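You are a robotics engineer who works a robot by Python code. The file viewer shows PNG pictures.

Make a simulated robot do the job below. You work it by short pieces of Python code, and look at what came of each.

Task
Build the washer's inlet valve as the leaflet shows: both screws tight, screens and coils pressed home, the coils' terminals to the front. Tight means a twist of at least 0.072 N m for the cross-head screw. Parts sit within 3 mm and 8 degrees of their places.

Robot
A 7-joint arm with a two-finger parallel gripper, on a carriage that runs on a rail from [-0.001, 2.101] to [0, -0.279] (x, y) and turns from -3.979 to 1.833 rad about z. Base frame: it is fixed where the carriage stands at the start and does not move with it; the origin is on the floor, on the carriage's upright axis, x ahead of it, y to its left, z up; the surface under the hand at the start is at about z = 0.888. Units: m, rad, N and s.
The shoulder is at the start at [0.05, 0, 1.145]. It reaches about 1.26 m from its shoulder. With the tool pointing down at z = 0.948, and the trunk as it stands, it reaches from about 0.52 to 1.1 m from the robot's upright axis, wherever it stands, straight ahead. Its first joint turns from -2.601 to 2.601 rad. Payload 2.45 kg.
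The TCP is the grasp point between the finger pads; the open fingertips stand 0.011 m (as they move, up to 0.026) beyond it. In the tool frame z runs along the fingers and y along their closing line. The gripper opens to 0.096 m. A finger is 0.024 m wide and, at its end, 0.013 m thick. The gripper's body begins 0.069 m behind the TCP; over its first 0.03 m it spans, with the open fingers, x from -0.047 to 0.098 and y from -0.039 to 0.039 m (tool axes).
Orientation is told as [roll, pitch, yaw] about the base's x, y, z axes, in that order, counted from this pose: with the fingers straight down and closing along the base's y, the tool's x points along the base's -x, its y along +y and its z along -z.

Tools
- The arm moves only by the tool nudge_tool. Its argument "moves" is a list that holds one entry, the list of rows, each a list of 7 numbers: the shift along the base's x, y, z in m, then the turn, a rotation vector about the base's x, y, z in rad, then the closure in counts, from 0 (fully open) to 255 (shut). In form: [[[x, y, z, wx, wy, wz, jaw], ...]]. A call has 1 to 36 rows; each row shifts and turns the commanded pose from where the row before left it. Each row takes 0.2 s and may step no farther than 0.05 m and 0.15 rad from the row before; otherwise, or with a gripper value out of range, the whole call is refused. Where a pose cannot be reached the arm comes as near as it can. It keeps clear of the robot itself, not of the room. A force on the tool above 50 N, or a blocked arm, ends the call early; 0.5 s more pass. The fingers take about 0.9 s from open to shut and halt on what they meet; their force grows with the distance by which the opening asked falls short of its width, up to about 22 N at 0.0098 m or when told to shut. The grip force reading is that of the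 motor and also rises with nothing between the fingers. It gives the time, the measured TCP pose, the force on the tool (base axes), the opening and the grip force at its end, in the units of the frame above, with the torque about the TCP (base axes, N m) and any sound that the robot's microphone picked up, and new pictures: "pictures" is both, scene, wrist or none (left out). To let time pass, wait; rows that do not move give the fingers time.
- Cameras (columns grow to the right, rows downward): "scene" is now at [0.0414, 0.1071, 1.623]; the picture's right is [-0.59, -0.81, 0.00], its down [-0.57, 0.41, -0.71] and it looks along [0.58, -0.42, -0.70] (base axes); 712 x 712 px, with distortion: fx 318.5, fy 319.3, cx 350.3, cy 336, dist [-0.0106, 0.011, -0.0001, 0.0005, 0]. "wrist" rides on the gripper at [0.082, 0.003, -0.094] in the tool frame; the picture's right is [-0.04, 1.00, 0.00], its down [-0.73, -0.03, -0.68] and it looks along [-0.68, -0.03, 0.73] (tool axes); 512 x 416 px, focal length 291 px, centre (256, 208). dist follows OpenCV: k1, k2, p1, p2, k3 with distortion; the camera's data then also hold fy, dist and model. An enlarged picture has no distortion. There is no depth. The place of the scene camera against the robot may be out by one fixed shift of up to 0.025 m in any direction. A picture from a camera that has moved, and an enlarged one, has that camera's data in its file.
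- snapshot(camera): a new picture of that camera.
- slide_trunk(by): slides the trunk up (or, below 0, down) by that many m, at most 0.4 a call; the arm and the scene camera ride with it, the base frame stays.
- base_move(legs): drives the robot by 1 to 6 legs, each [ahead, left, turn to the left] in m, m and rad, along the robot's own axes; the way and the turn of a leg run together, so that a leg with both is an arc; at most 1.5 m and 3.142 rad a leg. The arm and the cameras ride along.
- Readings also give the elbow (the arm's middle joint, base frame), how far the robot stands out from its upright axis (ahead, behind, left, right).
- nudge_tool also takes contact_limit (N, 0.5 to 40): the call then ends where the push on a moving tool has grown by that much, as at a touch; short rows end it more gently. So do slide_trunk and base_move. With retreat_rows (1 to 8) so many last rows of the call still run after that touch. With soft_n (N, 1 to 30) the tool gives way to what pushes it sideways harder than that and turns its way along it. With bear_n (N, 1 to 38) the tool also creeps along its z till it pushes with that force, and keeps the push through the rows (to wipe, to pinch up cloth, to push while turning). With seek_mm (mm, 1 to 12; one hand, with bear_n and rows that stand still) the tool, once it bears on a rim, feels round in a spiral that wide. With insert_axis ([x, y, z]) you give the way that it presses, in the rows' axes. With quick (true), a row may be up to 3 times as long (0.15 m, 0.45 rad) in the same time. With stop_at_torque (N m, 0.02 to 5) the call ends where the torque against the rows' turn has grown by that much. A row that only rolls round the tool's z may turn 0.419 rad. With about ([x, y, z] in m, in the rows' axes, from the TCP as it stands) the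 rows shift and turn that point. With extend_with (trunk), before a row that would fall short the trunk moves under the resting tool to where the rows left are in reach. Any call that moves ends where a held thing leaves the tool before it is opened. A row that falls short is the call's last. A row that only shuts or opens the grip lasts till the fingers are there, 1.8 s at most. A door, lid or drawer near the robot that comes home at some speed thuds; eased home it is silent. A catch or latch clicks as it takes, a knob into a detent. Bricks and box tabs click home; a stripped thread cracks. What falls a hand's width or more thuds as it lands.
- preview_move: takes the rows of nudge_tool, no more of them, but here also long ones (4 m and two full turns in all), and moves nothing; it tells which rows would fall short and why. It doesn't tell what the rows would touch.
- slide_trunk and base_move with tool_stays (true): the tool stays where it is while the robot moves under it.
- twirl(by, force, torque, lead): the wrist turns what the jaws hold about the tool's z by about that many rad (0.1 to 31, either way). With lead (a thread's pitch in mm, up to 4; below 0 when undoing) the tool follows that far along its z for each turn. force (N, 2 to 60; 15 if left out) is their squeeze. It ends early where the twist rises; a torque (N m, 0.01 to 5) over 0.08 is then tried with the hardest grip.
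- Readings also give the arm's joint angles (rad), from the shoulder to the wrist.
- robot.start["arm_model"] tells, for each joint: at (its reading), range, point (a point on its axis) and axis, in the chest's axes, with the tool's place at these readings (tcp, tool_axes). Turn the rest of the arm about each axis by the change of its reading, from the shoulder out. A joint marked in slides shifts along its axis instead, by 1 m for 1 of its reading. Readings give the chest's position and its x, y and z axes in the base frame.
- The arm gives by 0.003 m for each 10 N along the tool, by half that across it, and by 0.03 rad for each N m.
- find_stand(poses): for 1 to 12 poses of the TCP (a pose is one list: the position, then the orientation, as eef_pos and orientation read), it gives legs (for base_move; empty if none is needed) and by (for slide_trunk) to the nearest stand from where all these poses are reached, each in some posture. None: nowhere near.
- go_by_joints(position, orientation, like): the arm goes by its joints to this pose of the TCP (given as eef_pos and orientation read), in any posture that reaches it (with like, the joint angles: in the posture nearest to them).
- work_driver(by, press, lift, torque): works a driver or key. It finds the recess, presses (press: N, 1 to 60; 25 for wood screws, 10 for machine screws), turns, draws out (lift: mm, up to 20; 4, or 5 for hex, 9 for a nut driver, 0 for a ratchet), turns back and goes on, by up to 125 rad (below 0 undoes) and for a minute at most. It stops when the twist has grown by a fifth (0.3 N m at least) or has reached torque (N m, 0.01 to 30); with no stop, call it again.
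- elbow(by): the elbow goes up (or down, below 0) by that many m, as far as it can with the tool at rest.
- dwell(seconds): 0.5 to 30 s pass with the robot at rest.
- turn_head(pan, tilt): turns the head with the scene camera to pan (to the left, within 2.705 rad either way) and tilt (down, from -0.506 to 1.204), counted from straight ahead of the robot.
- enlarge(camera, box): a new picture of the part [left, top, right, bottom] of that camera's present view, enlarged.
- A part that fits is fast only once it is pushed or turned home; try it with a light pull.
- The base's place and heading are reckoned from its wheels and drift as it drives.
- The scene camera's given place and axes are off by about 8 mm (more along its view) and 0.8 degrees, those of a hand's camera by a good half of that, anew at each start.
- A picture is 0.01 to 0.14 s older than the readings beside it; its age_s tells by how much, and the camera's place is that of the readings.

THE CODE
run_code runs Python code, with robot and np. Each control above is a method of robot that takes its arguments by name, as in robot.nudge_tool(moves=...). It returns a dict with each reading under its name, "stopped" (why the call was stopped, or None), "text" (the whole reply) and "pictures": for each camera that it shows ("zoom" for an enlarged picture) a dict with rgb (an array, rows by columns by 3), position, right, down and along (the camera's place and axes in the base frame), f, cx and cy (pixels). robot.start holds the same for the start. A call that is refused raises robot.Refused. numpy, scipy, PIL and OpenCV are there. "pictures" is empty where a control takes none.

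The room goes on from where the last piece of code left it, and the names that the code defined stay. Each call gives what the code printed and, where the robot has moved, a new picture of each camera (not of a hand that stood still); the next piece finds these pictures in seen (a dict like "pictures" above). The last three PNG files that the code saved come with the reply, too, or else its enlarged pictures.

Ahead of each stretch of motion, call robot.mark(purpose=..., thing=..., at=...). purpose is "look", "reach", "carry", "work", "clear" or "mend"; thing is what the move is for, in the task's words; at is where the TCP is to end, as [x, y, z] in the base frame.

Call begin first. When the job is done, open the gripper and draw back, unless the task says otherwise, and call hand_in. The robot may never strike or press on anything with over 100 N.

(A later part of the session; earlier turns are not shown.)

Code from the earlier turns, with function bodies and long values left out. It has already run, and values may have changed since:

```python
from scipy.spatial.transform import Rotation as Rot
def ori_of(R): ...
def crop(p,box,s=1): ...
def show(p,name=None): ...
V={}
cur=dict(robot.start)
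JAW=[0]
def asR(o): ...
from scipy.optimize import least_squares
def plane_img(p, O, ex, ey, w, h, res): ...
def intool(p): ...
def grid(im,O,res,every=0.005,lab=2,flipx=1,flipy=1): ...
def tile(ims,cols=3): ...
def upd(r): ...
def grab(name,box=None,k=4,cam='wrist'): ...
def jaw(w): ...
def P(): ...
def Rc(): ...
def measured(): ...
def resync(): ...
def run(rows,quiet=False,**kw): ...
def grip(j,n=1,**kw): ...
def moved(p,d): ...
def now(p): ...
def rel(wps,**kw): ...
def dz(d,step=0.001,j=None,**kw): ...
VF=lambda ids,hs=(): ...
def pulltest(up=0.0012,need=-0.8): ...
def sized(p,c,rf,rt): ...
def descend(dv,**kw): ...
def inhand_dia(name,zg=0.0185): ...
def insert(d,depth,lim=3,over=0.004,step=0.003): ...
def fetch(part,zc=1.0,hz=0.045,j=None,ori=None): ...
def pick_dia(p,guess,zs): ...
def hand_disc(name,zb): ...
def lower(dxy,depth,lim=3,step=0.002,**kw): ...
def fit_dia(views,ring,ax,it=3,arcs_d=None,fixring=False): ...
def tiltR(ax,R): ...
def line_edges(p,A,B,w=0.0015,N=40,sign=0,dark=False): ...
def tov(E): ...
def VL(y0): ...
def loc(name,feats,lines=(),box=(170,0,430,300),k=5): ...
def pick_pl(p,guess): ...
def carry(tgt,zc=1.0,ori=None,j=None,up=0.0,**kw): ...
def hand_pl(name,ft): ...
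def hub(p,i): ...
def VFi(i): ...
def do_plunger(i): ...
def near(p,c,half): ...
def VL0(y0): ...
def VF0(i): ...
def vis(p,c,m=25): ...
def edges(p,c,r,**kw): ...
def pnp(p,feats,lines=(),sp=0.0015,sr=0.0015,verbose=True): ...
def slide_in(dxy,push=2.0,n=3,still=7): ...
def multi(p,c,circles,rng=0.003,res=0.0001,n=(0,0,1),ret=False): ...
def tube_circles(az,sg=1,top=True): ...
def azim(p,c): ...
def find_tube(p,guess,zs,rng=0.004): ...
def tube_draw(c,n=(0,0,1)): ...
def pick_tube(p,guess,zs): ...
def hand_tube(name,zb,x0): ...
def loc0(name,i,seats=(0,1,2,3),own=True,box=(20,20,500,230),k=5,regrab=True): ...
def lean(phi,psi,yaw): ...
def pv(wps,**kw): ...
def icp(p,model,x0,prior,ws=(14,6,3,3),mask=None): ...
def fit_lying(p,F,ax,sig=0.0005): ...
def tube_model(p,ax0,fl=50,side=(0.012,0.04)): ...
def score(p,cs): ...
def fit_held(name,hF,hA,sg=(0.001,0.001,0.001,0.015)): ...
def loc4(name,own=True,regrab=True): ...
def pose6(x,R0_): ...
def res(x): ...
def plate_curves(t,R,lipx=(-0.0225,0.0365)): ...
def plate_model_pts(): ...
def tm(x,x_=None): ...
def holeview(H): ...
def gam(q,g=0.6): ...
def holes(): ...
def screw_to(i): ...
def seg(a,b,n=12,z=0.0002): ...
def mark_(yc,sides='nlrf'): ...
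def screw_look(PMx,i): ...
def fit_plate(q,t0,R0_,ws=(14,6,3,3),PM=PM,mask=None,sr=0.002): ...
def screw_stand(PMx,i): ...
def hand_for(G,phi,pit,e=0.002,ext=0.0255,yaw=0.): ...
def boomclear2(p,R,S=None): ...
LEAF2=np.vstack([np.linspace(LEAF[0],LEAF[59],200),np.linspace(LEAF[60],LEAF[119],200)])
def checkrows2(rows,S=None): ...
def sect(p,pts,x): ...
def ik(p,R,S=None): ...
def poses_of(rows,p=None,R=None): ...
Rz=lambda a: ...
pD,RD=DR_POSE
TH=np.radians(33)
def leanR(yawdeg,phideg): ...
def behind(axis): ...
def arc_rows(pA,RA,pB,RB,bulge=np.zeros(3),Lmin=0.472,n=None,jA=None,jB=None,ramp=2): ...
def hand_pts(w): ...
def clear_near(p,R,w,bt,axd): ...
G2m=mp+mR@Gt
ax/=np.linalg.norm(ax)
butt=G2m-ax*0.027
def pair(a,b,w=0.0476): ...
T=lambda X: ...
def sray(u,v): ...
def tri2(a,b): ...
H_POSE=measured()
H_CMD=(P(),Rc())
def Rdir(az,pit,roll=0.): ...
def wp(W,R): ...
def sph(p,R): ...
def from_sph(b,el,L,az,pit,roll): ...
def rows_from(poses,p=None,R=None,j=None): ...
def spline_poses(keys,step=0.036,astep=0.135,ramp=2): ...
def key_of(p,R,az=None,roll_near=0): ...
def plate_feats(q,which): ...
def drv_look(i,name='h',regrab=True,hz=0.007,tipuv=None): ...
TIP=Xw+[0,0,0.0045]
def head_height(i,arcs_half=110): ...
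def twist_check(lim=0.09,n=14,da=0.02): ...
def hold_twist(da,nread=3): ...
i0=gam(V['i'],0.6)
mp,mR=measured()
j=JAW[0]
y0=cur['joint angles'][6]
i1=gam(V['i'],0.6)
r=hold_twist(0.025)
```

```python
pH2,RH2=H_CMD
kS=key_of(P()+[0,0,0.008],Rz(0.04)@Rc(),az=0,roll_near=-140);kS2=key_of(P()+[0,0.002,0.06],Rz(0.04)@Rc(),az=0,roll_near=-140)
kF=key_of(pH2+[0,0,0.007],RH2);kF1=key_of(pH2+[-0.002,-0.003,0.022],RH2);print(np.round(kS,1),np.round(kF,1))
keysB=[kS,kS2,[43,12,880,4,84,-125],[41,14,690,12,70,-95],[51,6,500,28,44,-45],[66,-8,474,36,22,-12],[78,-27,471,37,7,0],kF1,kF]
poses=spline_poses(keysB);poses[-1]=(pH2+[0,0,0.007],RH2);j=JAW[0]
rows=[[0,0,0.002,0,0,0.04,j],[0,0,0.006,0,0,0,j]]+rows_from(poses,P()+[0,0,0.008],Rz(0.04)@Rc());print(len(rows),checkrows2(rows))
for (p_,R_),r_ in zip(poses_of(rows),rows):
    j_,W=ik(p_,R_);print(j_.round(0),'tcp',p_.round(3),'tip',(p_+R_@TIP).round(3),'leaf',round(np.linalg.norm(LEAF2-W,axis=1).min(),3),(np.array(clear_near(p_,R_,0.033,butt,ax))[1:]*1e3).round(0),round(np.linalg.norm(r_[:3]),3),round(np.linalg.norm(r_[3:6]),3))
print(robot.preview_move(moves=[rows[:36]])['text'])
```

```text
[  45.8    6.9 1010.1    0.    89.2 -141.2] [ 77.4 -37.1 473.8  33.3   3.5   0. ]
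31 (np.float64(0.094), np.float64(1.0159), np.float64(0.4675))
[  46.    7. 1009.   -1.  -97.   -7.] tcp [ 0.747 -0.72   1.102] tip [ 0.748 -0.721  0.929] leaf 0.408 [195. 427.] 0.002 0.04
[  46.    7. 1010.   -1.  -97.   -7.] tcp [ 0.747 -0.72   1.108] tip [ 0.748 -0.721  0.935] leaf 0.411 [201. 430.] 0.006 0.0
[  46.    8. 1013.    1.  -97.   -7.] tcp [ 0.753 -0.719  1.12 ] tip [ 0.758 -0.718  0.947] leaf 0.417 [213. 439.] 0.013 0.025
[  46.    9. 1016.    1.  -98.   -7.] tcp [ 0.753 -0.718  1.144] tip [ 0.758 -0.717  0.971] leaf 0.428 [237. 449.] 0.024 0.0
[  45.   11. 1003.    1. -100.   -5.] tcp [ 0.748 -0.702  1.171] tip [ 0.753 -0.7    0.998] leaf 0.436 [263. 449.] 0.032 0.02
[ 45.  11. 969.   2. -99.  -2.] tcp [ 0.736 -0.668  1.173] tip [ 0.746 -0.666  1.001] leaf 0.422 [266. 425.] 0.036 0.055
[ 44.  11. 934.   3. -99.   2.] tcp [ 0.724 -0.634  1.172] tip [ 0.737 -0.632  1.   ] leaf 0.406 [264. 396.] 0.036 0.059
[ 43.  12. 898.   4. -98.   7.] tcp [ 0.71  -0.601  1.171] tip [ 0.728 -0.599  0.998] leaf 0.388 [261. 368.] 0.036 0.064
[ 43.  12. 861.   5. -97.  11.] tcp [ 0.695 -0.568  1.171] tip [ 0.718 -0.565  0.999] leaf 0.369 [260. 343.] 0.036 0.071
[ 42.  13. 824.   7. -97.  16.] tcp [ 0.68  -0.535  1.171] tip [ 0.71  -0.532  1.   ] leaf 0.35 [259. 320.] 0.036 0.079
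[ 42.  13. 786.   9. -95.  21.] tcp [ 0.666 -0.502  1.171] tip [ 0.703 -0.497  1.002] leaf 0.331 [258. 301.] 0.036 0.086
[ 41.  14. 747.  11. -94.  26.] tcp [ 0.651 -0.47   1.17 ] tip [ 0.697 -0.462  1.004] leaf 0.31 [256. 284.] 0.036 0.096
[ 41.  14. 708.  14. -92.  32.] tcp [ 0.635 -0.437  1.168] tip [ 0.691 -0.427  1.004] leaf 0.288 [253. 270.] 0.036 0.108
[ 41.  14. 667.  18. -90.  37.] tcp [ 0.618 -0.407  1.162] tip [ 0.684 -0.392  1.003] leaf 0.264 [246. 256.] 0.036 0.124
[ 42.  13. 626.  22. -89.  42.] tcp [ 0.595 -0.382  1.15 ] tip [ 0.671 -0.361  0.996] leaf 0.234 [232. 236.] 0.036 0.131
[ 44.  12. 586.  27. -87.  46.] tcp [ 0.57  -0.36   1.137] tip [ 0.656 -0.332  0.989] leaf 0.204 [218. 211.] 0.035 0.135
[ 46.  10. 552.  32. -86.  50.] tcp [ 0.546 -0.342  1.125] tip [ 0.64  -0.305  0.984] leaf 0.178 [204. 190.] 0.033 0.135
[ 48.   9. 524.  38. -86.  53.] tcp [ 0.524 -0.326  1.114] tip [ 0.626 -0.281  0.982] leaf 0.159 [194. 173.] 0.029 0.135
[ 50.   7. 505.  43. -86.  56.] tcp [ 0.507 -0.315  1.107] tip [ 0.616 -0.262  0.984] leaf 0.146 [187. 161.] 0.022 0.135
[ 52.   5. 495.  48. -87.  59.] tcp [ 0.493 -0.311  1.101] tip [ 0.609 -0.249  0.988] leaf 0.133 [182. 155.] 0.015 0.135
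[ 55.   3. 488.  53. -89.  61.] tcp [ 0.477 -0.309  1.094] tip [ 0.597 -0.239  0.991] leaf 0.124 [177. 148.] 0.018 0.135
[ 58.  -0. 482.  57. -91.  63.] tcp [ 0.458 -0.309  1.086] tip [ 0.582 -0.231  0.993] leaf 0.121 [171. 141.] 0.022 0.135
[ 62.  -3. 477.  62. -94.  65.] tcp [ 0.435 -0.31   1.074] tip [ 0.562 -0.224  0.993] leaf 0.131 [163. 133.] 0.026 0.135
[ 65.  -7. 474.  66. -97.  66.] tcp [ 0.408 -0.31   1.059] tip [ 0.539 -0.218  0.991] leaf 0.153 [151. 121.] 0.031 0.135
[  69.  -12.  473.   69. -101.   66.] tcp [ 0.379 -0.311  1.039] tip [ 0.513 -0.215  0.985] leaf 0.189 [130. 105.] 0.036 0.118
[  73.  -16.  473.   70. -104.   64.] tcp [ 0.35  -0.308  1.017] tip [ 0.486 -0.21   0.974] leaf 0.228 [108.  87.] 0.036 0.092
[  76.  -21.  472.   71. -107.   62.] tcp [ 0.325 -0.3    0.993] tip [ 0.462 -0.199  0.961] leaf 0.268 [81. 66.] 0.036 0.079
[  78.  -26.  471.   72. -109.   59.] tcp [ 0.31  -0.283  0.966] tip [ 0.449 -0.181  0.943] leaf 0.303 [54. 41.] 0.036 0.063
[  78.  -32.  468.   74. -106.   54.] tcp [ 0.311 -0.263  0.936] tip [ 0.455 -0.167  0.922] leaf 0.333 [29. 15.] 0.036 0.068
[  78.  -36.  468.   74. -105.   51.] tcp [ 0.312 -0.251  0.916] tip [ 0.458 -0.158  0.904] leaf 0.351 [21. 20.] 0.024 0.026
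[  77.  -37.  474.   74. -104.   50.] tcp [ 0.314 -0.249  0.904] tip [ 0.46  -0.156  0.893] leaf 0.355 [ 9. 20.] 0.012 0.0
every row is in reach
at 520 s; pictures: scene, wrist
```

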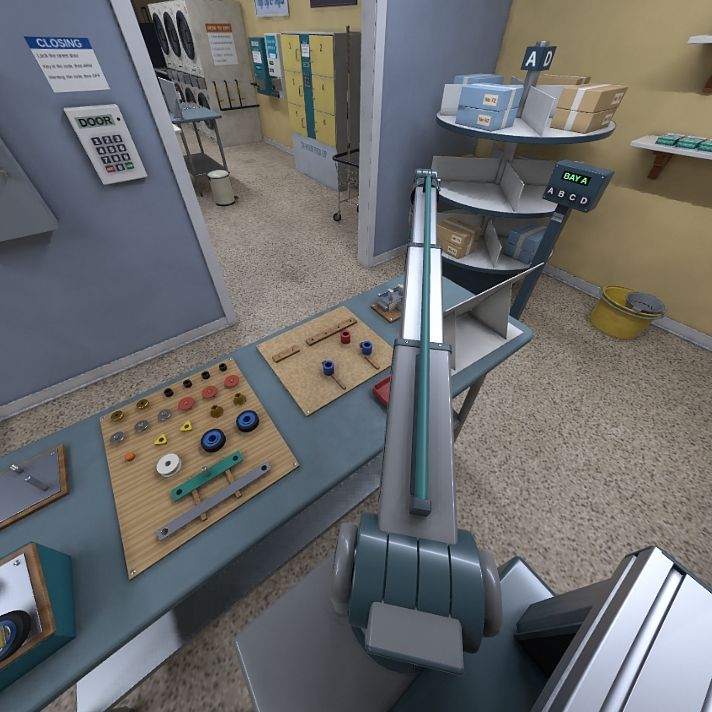

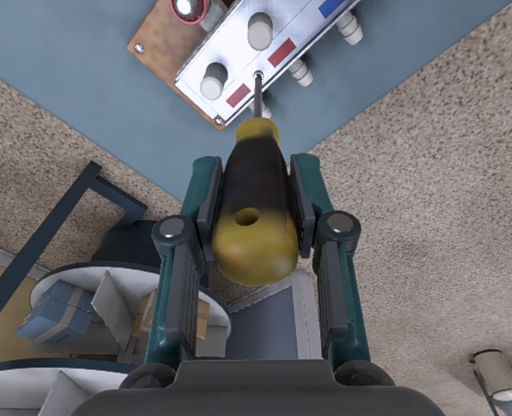

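```python
j=JAW[0]
robot.mark(purpose='clear',thing='screw',at=[float(x) for x in P()+[0,0,0.025]])
r=run([[0,0,0.002,0,0,0.04,j],[0,0,0.008,0,0,0,j],[0,0,0.018,0,0,0,j]]);resync()
o_=head_height(0,180)
yaw=ori_of(Rc())[2];Rv=asR(yaw)
kS=key_of(P()+[0,0,0.004],Rv,az=0,roll_near=-140);kS2=key_of(P()+[0,0.008,0.042],Rv,az=0,roll_near=-140)
keysB=[kS,kS2,[43,12,880,4,84,-125],[41,14,690,12,70,-95],[51,6,500,28,44,-45],[66,-8,475,36,22,-12],[78,-27,473,37,7,0],kF1,kF]
poses=spline_poses(keysB);poses[-1]=(pH2+[0,0,0.007],RH2)
rows=rows_from(poses);print(len(rows),checkrows2(rows))
print([(p_+R_@TIP).round(3) for p_,R_ in poses[:5]])
txt=robot.preview_move(moves=[rows[:36]])['text'];print(txt);assert txt.startswith('every')
robot.mark(purpose='carry',thing='screwdriver',at=[float(x) for x in pH2])
r=run(rows)
grab('s13',[325,390,445,465],10,cam='scene');show(V['s13'],'c.png')
```

```text
t 521.2 cmd [ 0.7474 -0.7204  1.1284] meas-cmd mm [ 0.6 -0.3 -4.2] mrad [ -0.1  -1.7 -13.8] F [-0.5, 0.4, -0.6] T [0.03, 0.04, -0.01] open 0.0331 grip 22.1 stopped None
plate [1.  1.4 3.5] [-0.3 -0.  -2.3] 0.44
screw 0 head top over plate mm 3.42 side [-0.26 -0.27] 3.63 1.0
head - tip [ -1.22   0.29 -19.7 ]
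29 (np.float64(0.1084), np.float64(1.0138), np.float64(0.4676))
[array([ 0.75 , -0.717,  0.967]), array([ 0.75 , -0.712,  0.99 ]), array([ 0.747, -0.683,  1.003]), array([ 0.74 , -0.65 ,  1.002]), array([ 0.732, -0.617,  1.   ])]
every row is in reach
t 527.5 cmd [ 0.3139 -0.2493  0.9038] meas-cmd mm [-2.2  0.9 -0.1] mrad [-7.8  2.  -1.3] F [0.4, -0.8, -0.2] T [0.01, 0.02, -0.02] open 0.0331 grip 22.5 stopped None
at 527 s; pictures: scene, wrist, a.png, b.png, c.png
```

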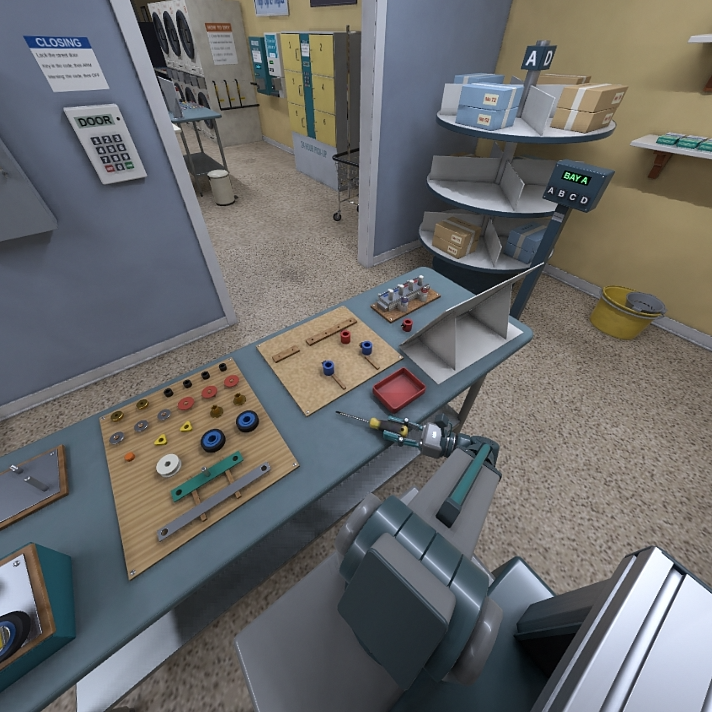

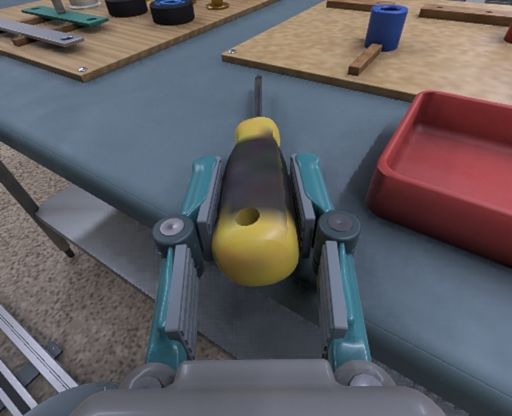

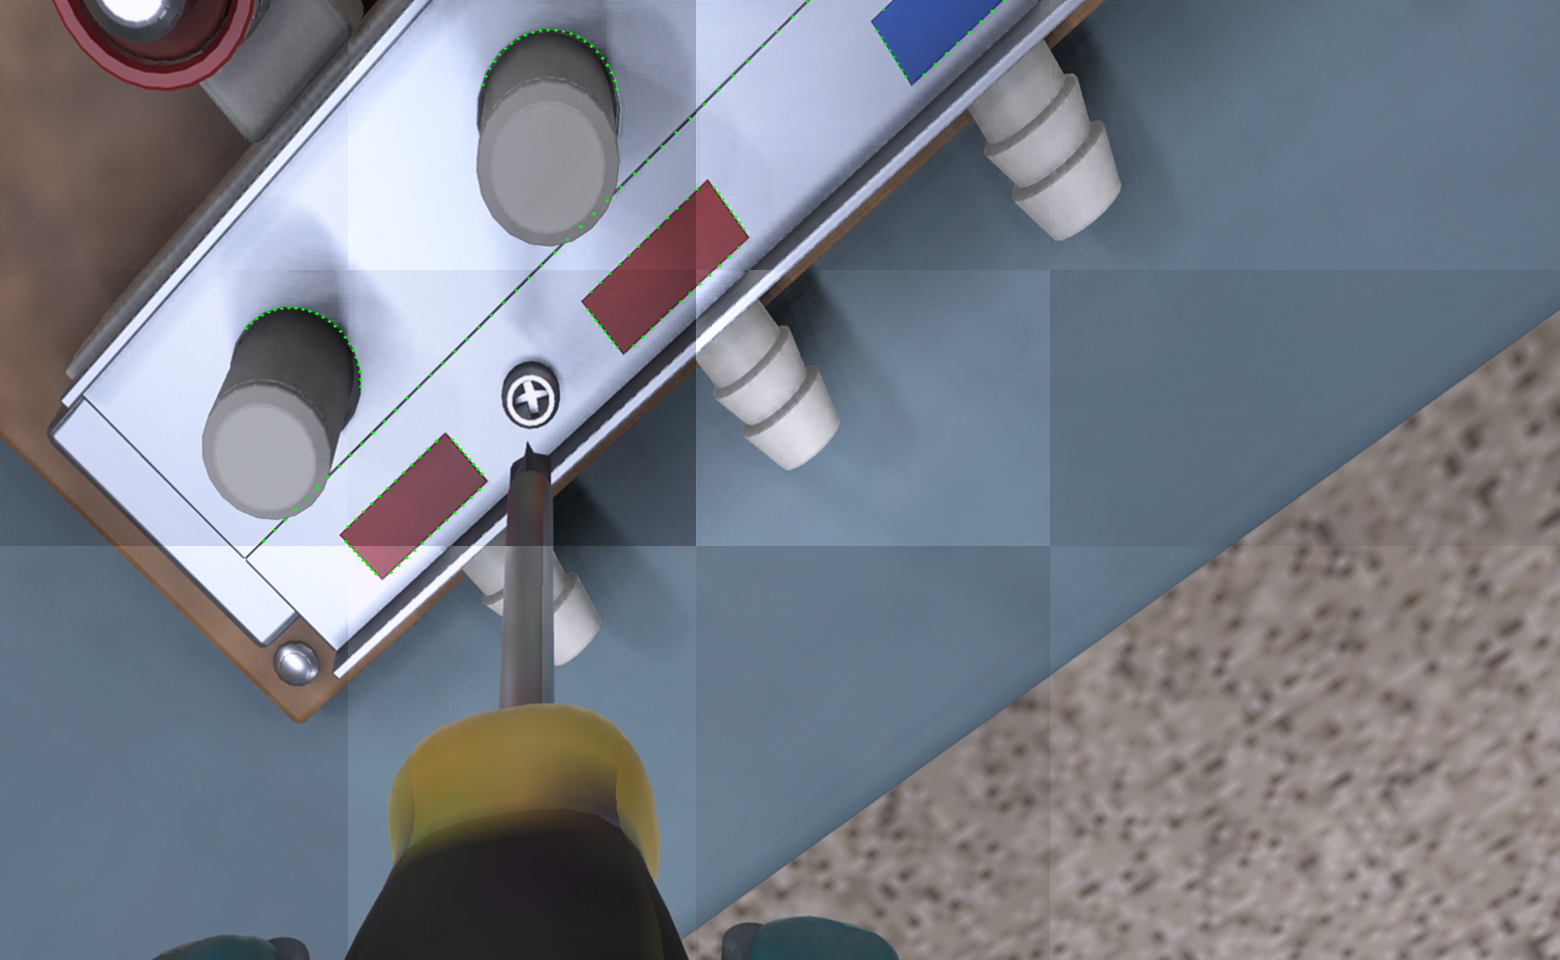

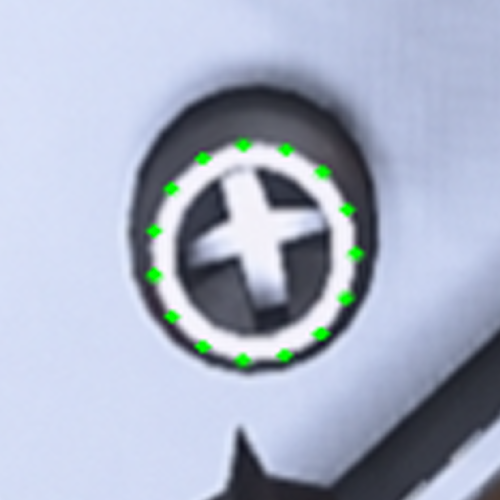

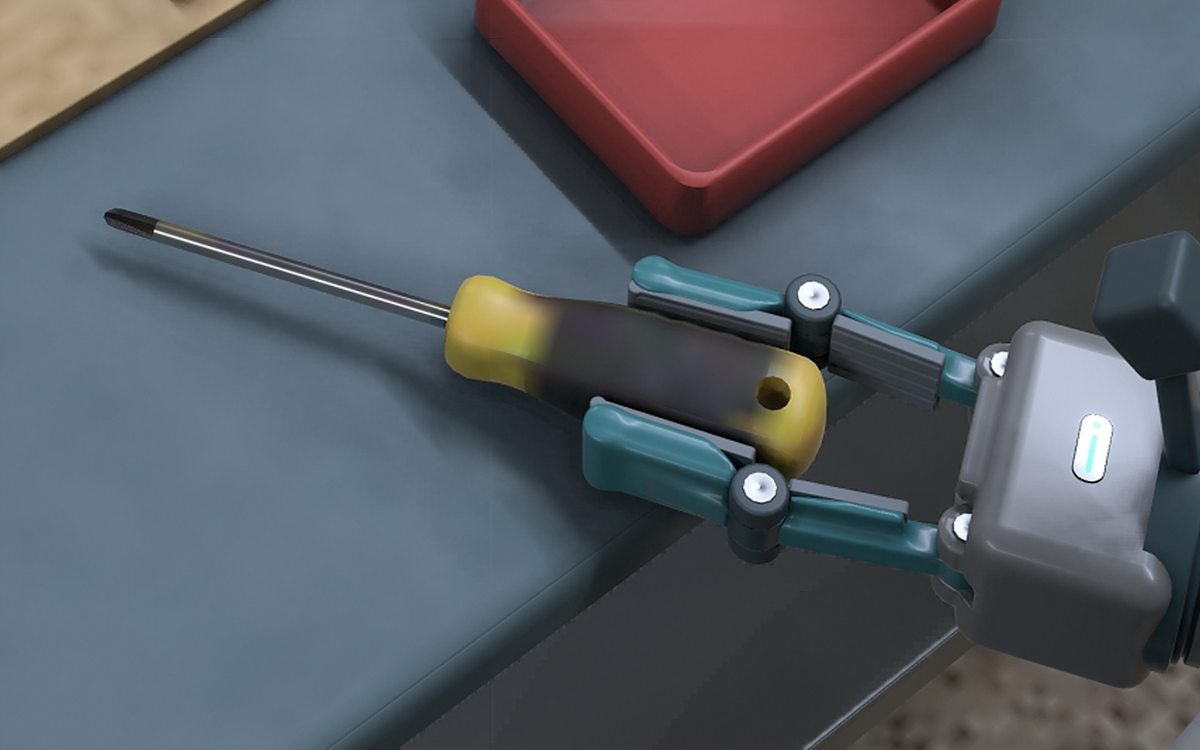

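```python
mp,mR=measured();d=H_POSE[0]-mp;rv=Rot.from_matrix(H_POSE[1]@mR.T).as_rotvec();print(d,rv);j=JAW[0]
rows=[[d[0]/2,d[1]/2,-0.002,*(rv/2),j]]*2+[[0,0,-0.0012,0,0,0,j]]*6
rows=[[float(x) for x in r_] for r_ in rows]
r=run(rows,contact_limit=1.8)
print((measured()[0]-H_POSE[0])*1e3)
grab('g',[170,20,350,340],5);g0=V['g']
assert abs(measured()[0][2]-H_POSE[0][2])<0.002
robot.mark(purpose='clear',thing='screwdriver',at=[float(x) for x in P()-Rc()[:,2]*0.07])
r=run([[0,0,0,0,0,0,jaw(0.043)]]*2)
grab('g',[170,20,350,340],5);show(tile([g0,V['g']],2),'a.png')
grab('s10',[375,270,445,320],12,cam='scene');show(V['s10'],'b.png')
```

```text
[ 0.0025  0.0003 -0.0077] [ 0.0055 -0.001   0.0035]
t 529.5 cmd [ 0.3154 -0.2494  0.897 ] meas-cmd mm [0. 0. 0.] mrad [0. 0. 0.] F [-0.9, -0.1, 1.3] T [0.0, 0.02, -0.01] open 0.0331 grip 22.6 stopped stopped in row 8: the force on the tool changed by as much as was asked; the commanded pose now lies on the row's line, as far along as the tool got
   stopped in row 8: the force on the tool changed by as much as was asked; the commanded pose now lies on the row's line, as far along as the tool got
[ 1.2195 -1.3007  0.9046]
t 530.2 cmd [ 0.3154 -0.2494  0.897 ] meas-cmd mm [ 0.9  0.1 -1.4] mrad [0.4 0.3 0.7] F [0.4, 1.0, 0.1] T [0.02, -0.01, -0.04] open 0.0431 grip 0.0 stopped None
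   mean force: [-0.02, 0.48, 0.33]
at 530 s; pictures: scene, wrist, a.png, b.png
```

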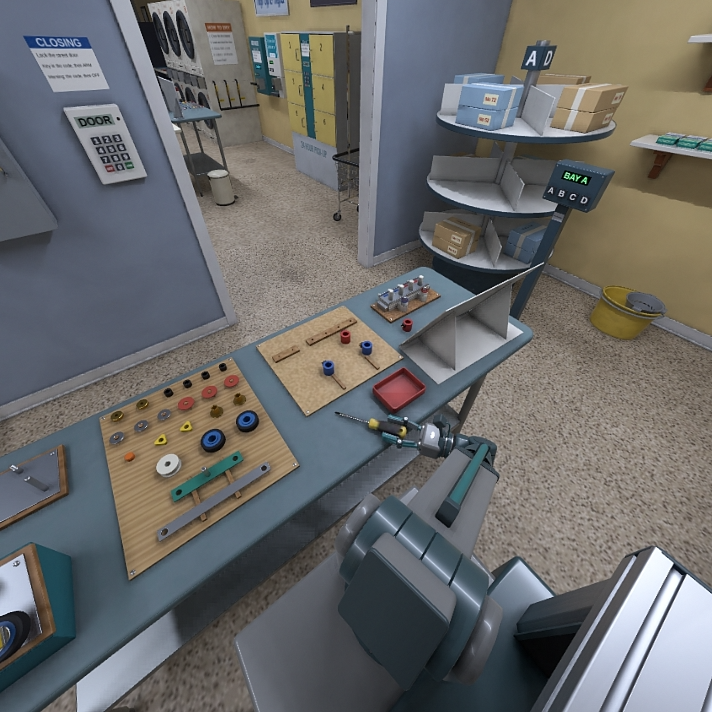

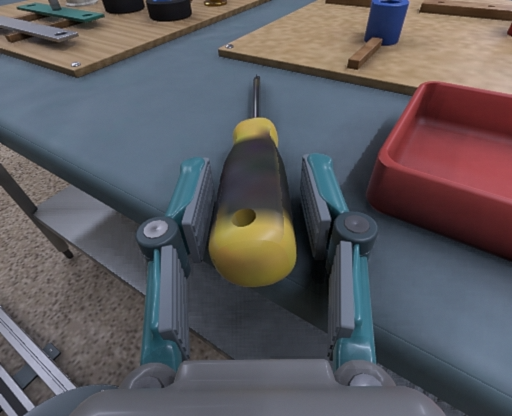

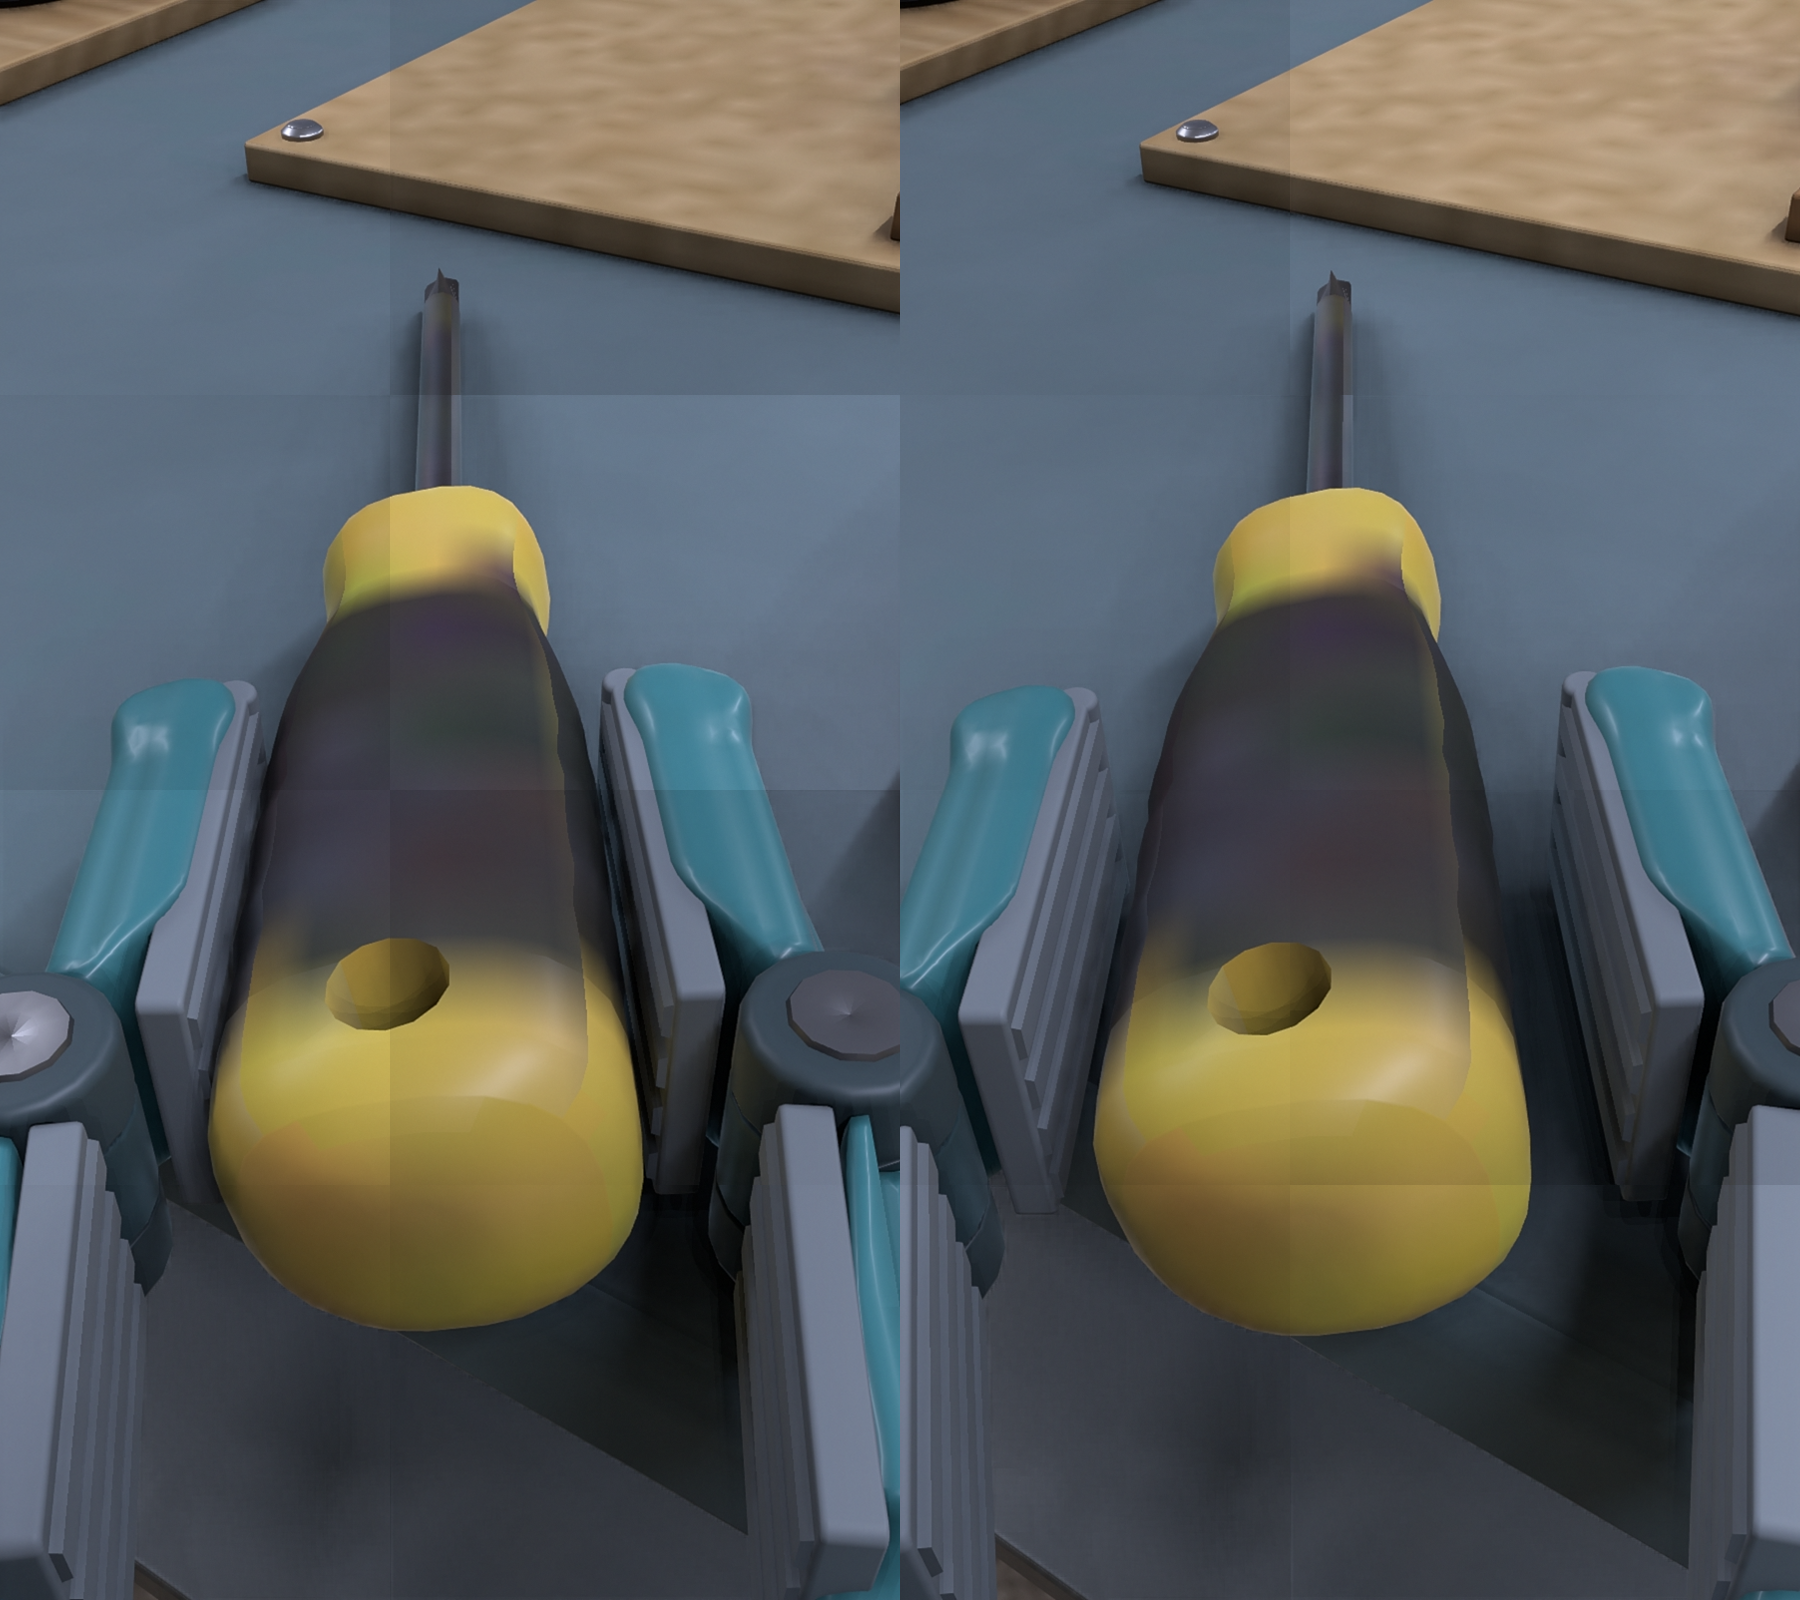

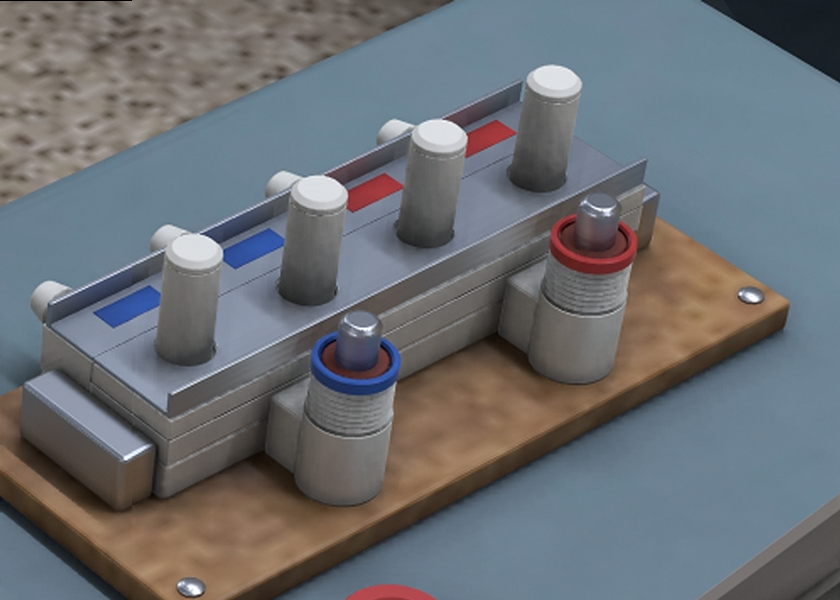

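```python
mp,mR=measured()
# the handle axis as it was measured at the first set-down, plus the small shift seen now
shift=np.array([0.0008,-0.0003,0]);G3=G2m+shift;butt3=G3-ax*0.027
PHI2=np.radians(28.0)
RT=Rz(TH-np.pi)@Rot.from_rotvec([np.radians(31.4)-PHI2,0,0]).as_matrix()@RD
pT=G3-RT@np.array([0.0003,0.0003,0.0217]);preT=pT-RT[:,2]*0.018
print(ik(pT,RT)[0],ik(preT,RT)[0])
R0c=Rc();p0=P();f0=p0+R0c[:,2]*0.022;f1=preT+RT[:,2]*0.022
def Rab(al,ph,Rs=R0c):
    return Rot.from_rotvec(ax*ph).as_matrix()@Rot.from_rotvec(-Rs[:,1]*al).as_matrix()@Rs
so=least_squares(lambda x:Rot.from_matrix(Rab(*x)@RT.T).as_rotvec(),[1.5,0.5]);print(np.degrees(so.x),np.degrees(so.fun))
Rerr=Rot.from_matrix(RT@Rab(*so.x).T).as_rotvec()
n=16;w=np.array([min(1,(i+1)/3,(n-i)/2) for i in range(n)]);ss=np.cumsum(w)/w.sum();poses=[]
for s in ss:
    R=Rot.from_rotvec(Rerr*s).as_matrix()@Rab(so.x[0]*s**1.25,so.x[1]*np.sin(min(1,s/0.45)*np.pi/2))
    up=np.sin(min(1,s/0.3)*np.pi/2);dv=f1-f0;da=ax*(dv@ax)
    f=f0+da*s+(dv-da)*up+np.array([0,0,0.004])*np.sin(np.pi*s)
    poses.append((f-R[:,2]*0.022,R))
rows=rows_from(poses,j=jaw(0.046))
for (p_,R_),r_ in zip(poses,rows):
    j_,W=ik(p_,R_);print(j_.round(0),'tcp',p_.round(3),'clear',(np.array(clear_near(p_,R_,0.046,butt3,ax))*1e3).round(1),'leaf',round(np.linalg.norm(LEAF2-W,axis=1).min(),3),round(np.linalg.norm(r_[3:6]),3))
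print(robot.preview_move(moves=[rows])['text'])
```

```text
[  46.9316  -11.383   482.3609    4.9379 -106.0308  101.6946] [  47.1089   -9.3574  487.6386    4.906  -108.0639  101.6946]
[86.8329 28.0702] [ 0.0238 -0.0292  0.0706]
[  77.  -37.  476.   74. -103.   52.] tcp [ 0.316 -0.251  0.899] clear [ 5.3  3.5 11. ] leaf 0.354 0.042
[  77.  -36.  470.   72. -103.   58.] tcp [ 0.316 -0.253  0.905] clear [3.9 4.9 8.5] leaf 0.345 0.087
[  76.  -33.  464.   69. -102.   66.] tcp [ 0.317 -0.256  0.912] clear [3.3 6.7 5.2] leaf 0.328 0.132
[  76.  -30.  460.   65. -101.   74.] tcp [ 0.317 -0.259  0.918] clear [4.6 7.9 3.2] leaf 0.309 0.128
[  74.  -27.  460.   61. -101.   80.] tcp [ 0.317 -0.261  0.922] clear [6.7 8.  2. ] leaf 0.287 0.12
[  73.  -24.  462.   57. -102.   85.] tcp [ 0.317 -0.263  0.924] clear [5.7 7.3 1.8] leaf 0.266 0.112
[  71.  -22.  463.   52. -103.   88.] tcp [ 0.317 -0.264  0.926] clear [5.2 7.2 2.2] leaf 0.243 0.106
[  69.  -20.  464.   47. -103.   90.] tcp [ 0.317 -0.265  0.928] clear [5.2 7.7 2.7] leaf 0.22 0.107
[  67.  -17.  464.   42. -103.   92.] tcp [ 0.318 -0.266  0.93 ] clear [5.4 8.2 3.2] leaf 0.197 0.111
[  64.  -15.  466.   37. -103.   93.] tcp [ 0.318 -0.267  0.931] clear [5.7 8.7 3.9] leaf 0.174 0.114
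[  62.  -13.  468.   31. -104.   95.] tcp [ 0.319 -0.267  0.932] clear [6.1 9.2 4.7] leaf 0.152 0.118
[  59.  -12.  471.   26. -105.   97.] tcp [ 0.32  -0.268  0.933] clear [6.5 9.7 5.6] leaf 0.133 0.121
[  55.  -11.  475.   20. -105.   98.] tcp [ 0.321 -0.268  0.933] clear [ 7.1 10.2  6.7] leaf 0.118 0.123
[  52.  -10.  480.   14. -106.  100.] tcp [ 0.322 -0.268  0.933] clear [ 7.7 10.7  6.9] leaf 0.111 0.126
[  49.   -9.  485.    8. -107.  101.] tcp [ 0.323 -0.267  0.932] clear [ 8.3 11.2  6.7] leaf 0.113 0.128
[  47.   -9.  488.    5. -108.  102.] tcp [ 0.323 -0.267  0.932] clear [ 8.7 11.3  6.7] leaf 0.117 0.065
would fall short: row 4 (row 4: joint 3, 4 at its end (1 is at the shoulder); short by 0.007 m and 0.122 rad; another posture of the arm reaches the last pose; with extend_with the robot looks for a place from which the rows are in reach)
at 530 s; pictures: scene, wrist
```

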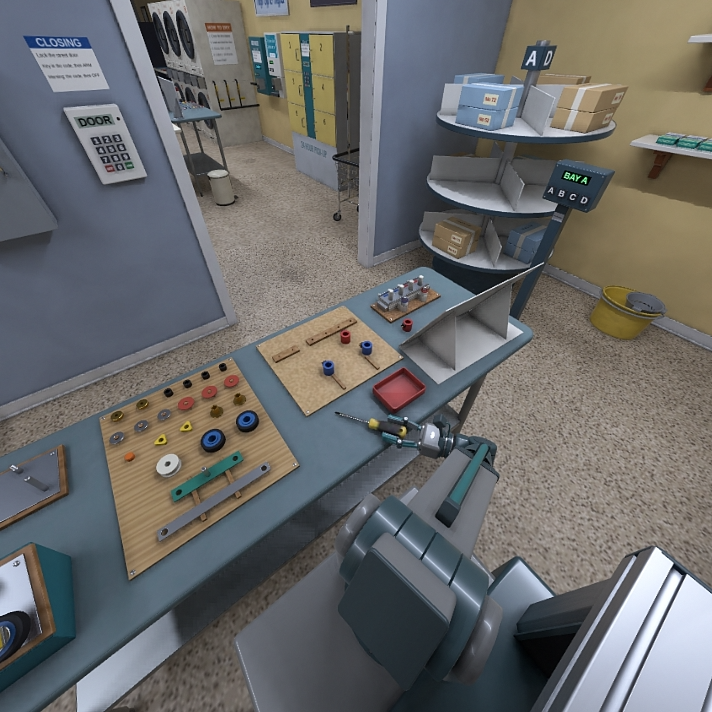

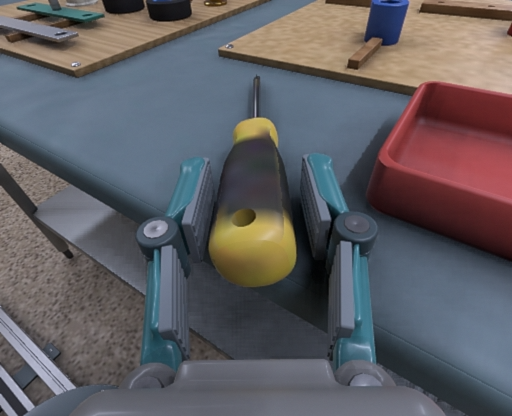

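```python
preT=pT-RT[:,2]*0.029
pB=p0-R0c[:,2]*0.058+[0,0,0.004];j=jaw(0.043)
rows=rows_from([(p0-R0c[:,2]*0.012+[0,0,0.001],R0c),(p0-R0c[:,2]*0.036+[0,0,0.002],R0c),(pB,R0c)],j=j)
rows+=arc_rows(pB,R0c,preT,RT,bulge=[-0.022,-0.022,0.014],jA=j,jB=j,ramp=1,n=15)
out=[]
for (p_,R_),r_ in zip(poses_of(rows),rows):
    j_,W=ik(p_,R_);out.append([j_[2],j_[4],*(np.array(clear_near(p_,R_,0.043,butt3,ax))*1e3),np.linalg.norm(LEAF2-W,axis=1).min()*1e3])
out=np.array(out);print(out.round(0).T)
txt=robot.preview_move(moves=[rows])['text'];print(txt);assert txt.startswith('every') and out[3:,2:5].min()>4
robot.mark(purpose='reach',thing='screwdriver',at=[float(x) for x in pT])
r=run(rows)
grab('f',[100,0,420,300],4);show(V['f'],'a.png')
mp,mR=measured();cz=mR.T@(G3-mp);print(cz);t=intool(V['f'])
im,_=plane_img(t,np.array([0.07,-0.04,cz[2]]),[0,1,0],[-1,0,0],800,1200,0.0001)
show(grid(im,(-0.04,0.07),0.0001,0.005,1,flipy=-1),'b.png')
```

```text
[[ 480.  487.  493.  488.  480.  473.  472.  472.  472.  472.  472.  472.  472.  472.  472.  476.  485.  491.]
 [-105. -108. -110. -110. -108. -107. -106. -105. -104. -103. -103. -103. -103. -104. -105. -107. -108. -109.]
 [   3.    4.    8.   10.   12.   15.   17.   19.   21.   21.   21.   19.   17.   15.   14.   14.   14.   15.]
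 [   4.    7.   10.   12.   14.   16.   16.   16.   16.   17.   18.   19.   20.   21.   22.   23.   22.   22.]
 [  14.   29.   47.   47.   48.   48.   46.   44.   41.   38.   34.   31.   27.   24.   22.   18.   11.    7.]
 [ 363.  376.  387.  378.  358.  336.  313.  289.  263.  236.  209.  182.  156.  134.  119.  110.  108.  112.]]
every row is in reach
t 534.4 cmd [ 0.3259 -0.2713  0.9417] meas-cmd mm [-0.3  0.3  0.5] mrad [-1.1  0.6 -0.9] F [-0.5, -1.0, 0.4] T [-0.01, 0.01, 0.02] open 0.0431 grip 0.1 stopped None
[0.0005 0.0008 0.0509]
at 534 s; pictures: scene, wrist, a.png, b.png
```

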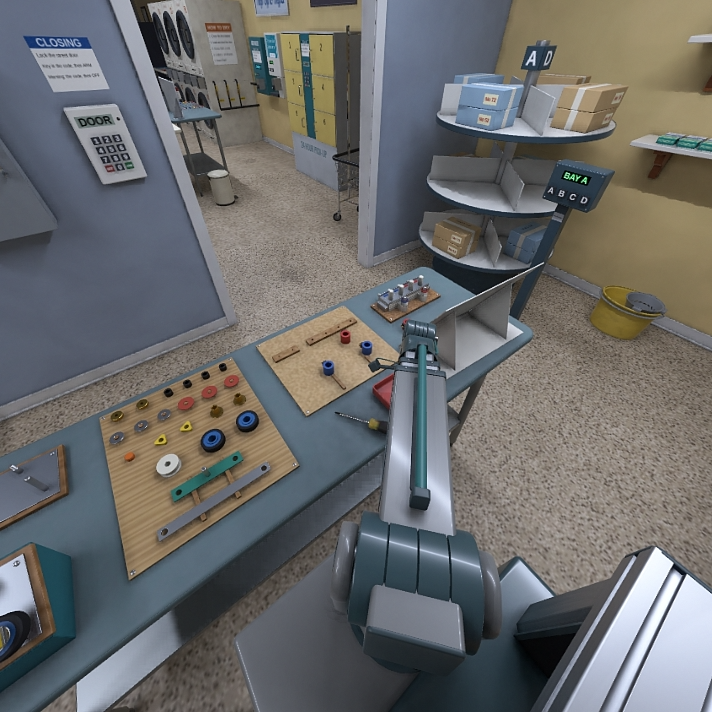

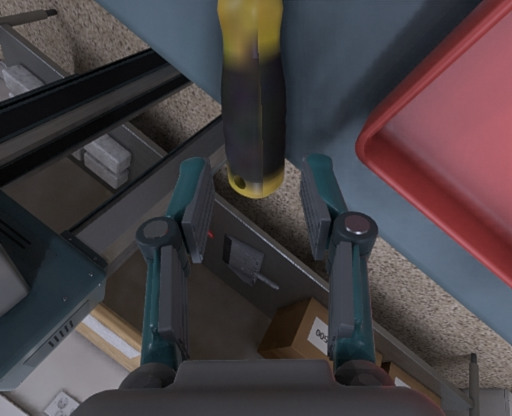

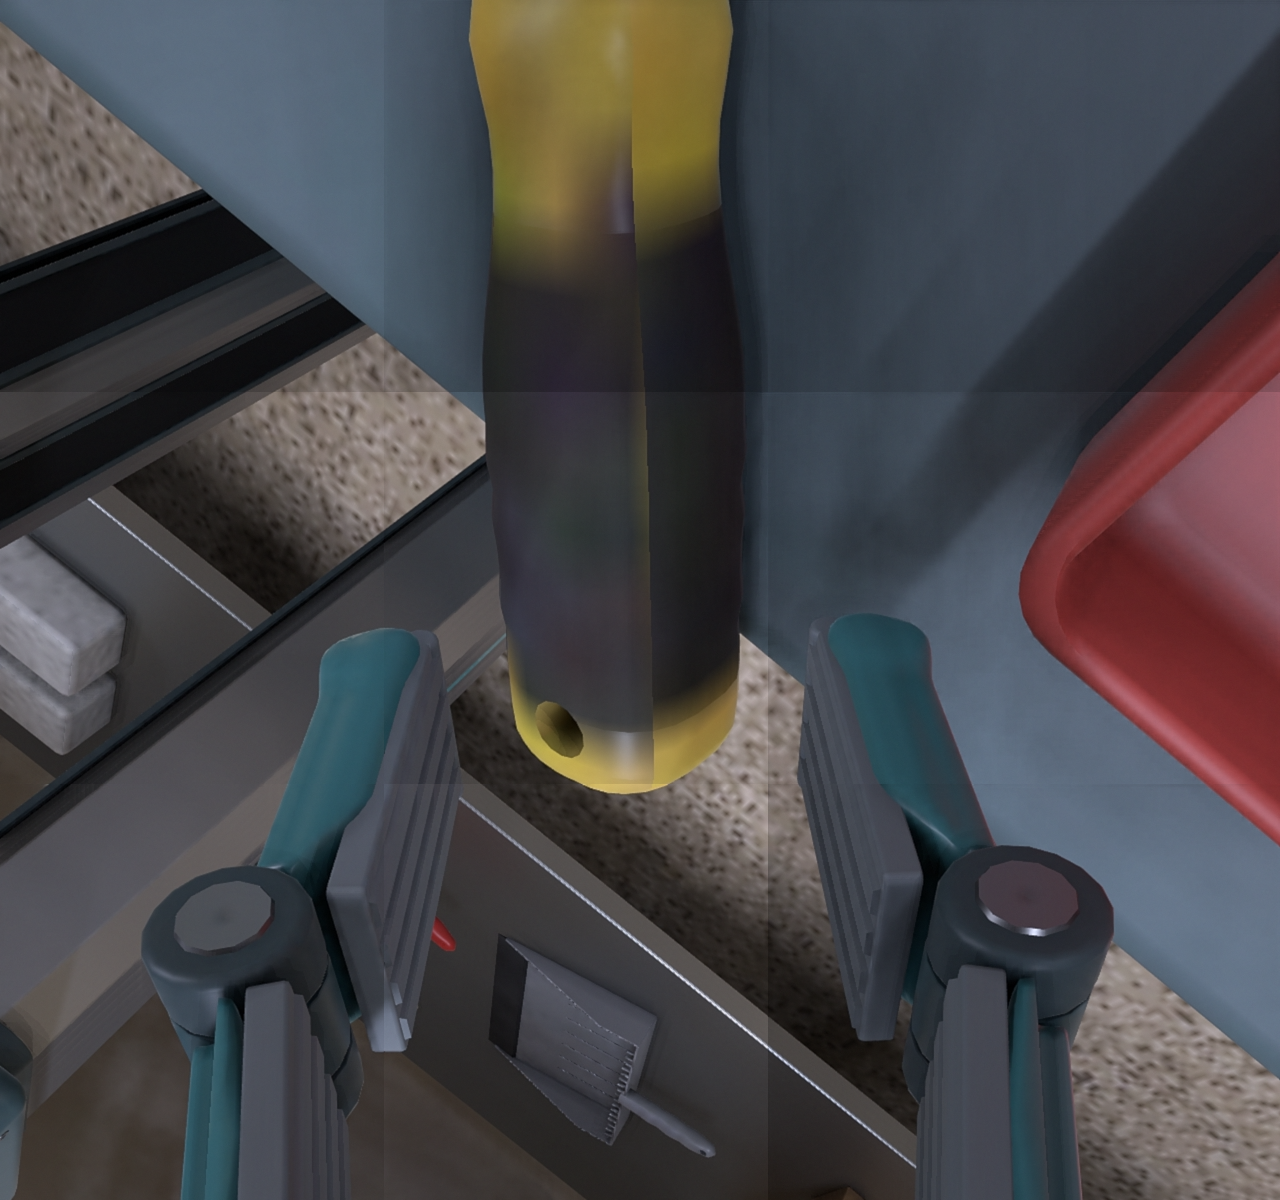

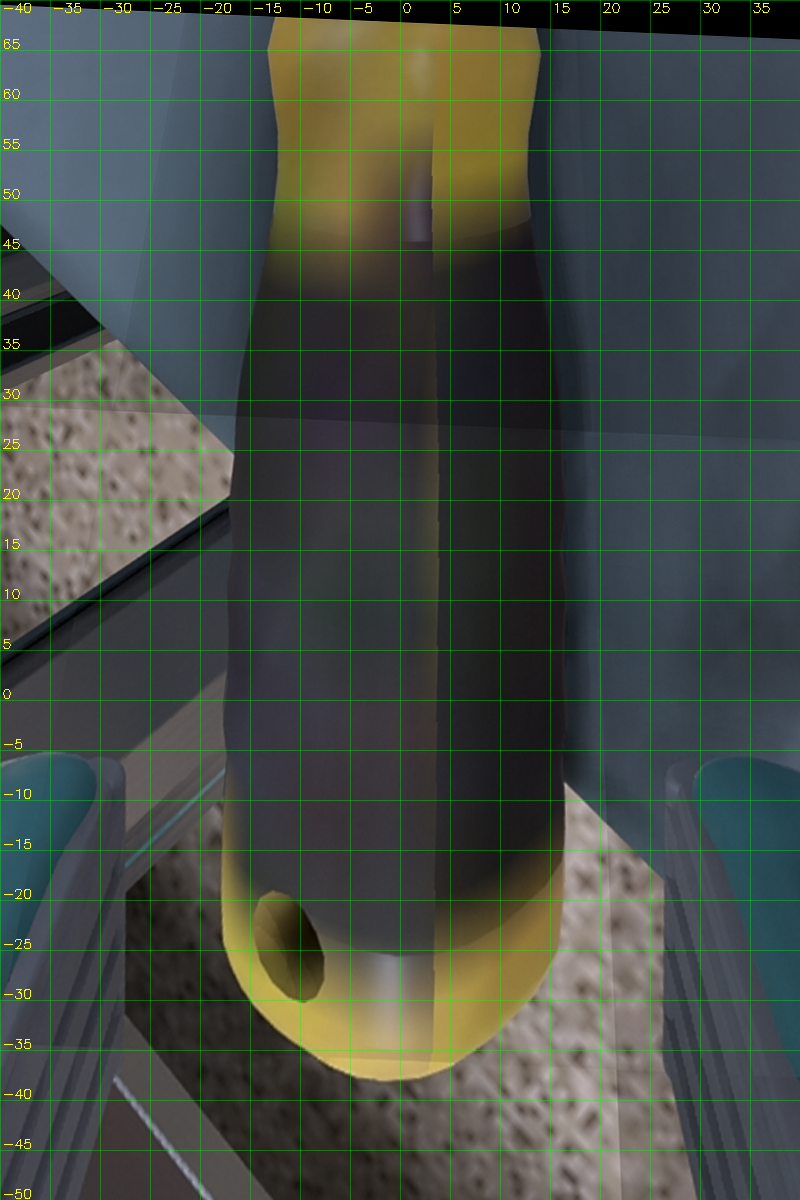

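```python
mp,mR=measured();d=mR@np.array([0.0,-0.0008,0.0292]);j=155
rows=[[*map(float,mR@np.array([0,-0.0004,0.005])),0,0,0,j]]*2+[[*map(float,mR@np.array([0,0,0.0192/6])),0,0,0,j]]*6
r=run(rows,contact_limit=2.5)
mp,mR=measured();print('handle in tool',mR.T@(G3-mp))
r=grip(255);T_POSE=measured()
grab('g',[150,0,370,270],5);show(tile([crop(V['g'],[0,0,1100,1350],0.8),crop(V['dr_shut'],[0,0,1100,1350],0.8)],2),'a.png')
```

```text
t 536.4 cmd [ 0.3181 -0.2592  0.9163] meas-cmd mm [-0.   0.1 -0.8] mrad [-0.3 -0.2 -1. ] F [0.1, -1.0, 0.2] T [0.0, -0.04, -0.01] open 0.037 grip 0.3 stopped None
handle in tool [0.0003 0.0008 0.0208]
t 537.2 cmd [ 0.3181 -0.2592  0.9163] meas-cmd mm [ 0.2  0.6 -0.9] mrad [ 4.1  7.3 -0.4] F [0.0, -0.3, -0.5] T [0.03, 0.0, -0.03] open 0.0336 grip 21.8 stopped None
   mean force: [0.58, -0.12, -0.14]
at 537 s; pictures: scene, wrist, a.png
```

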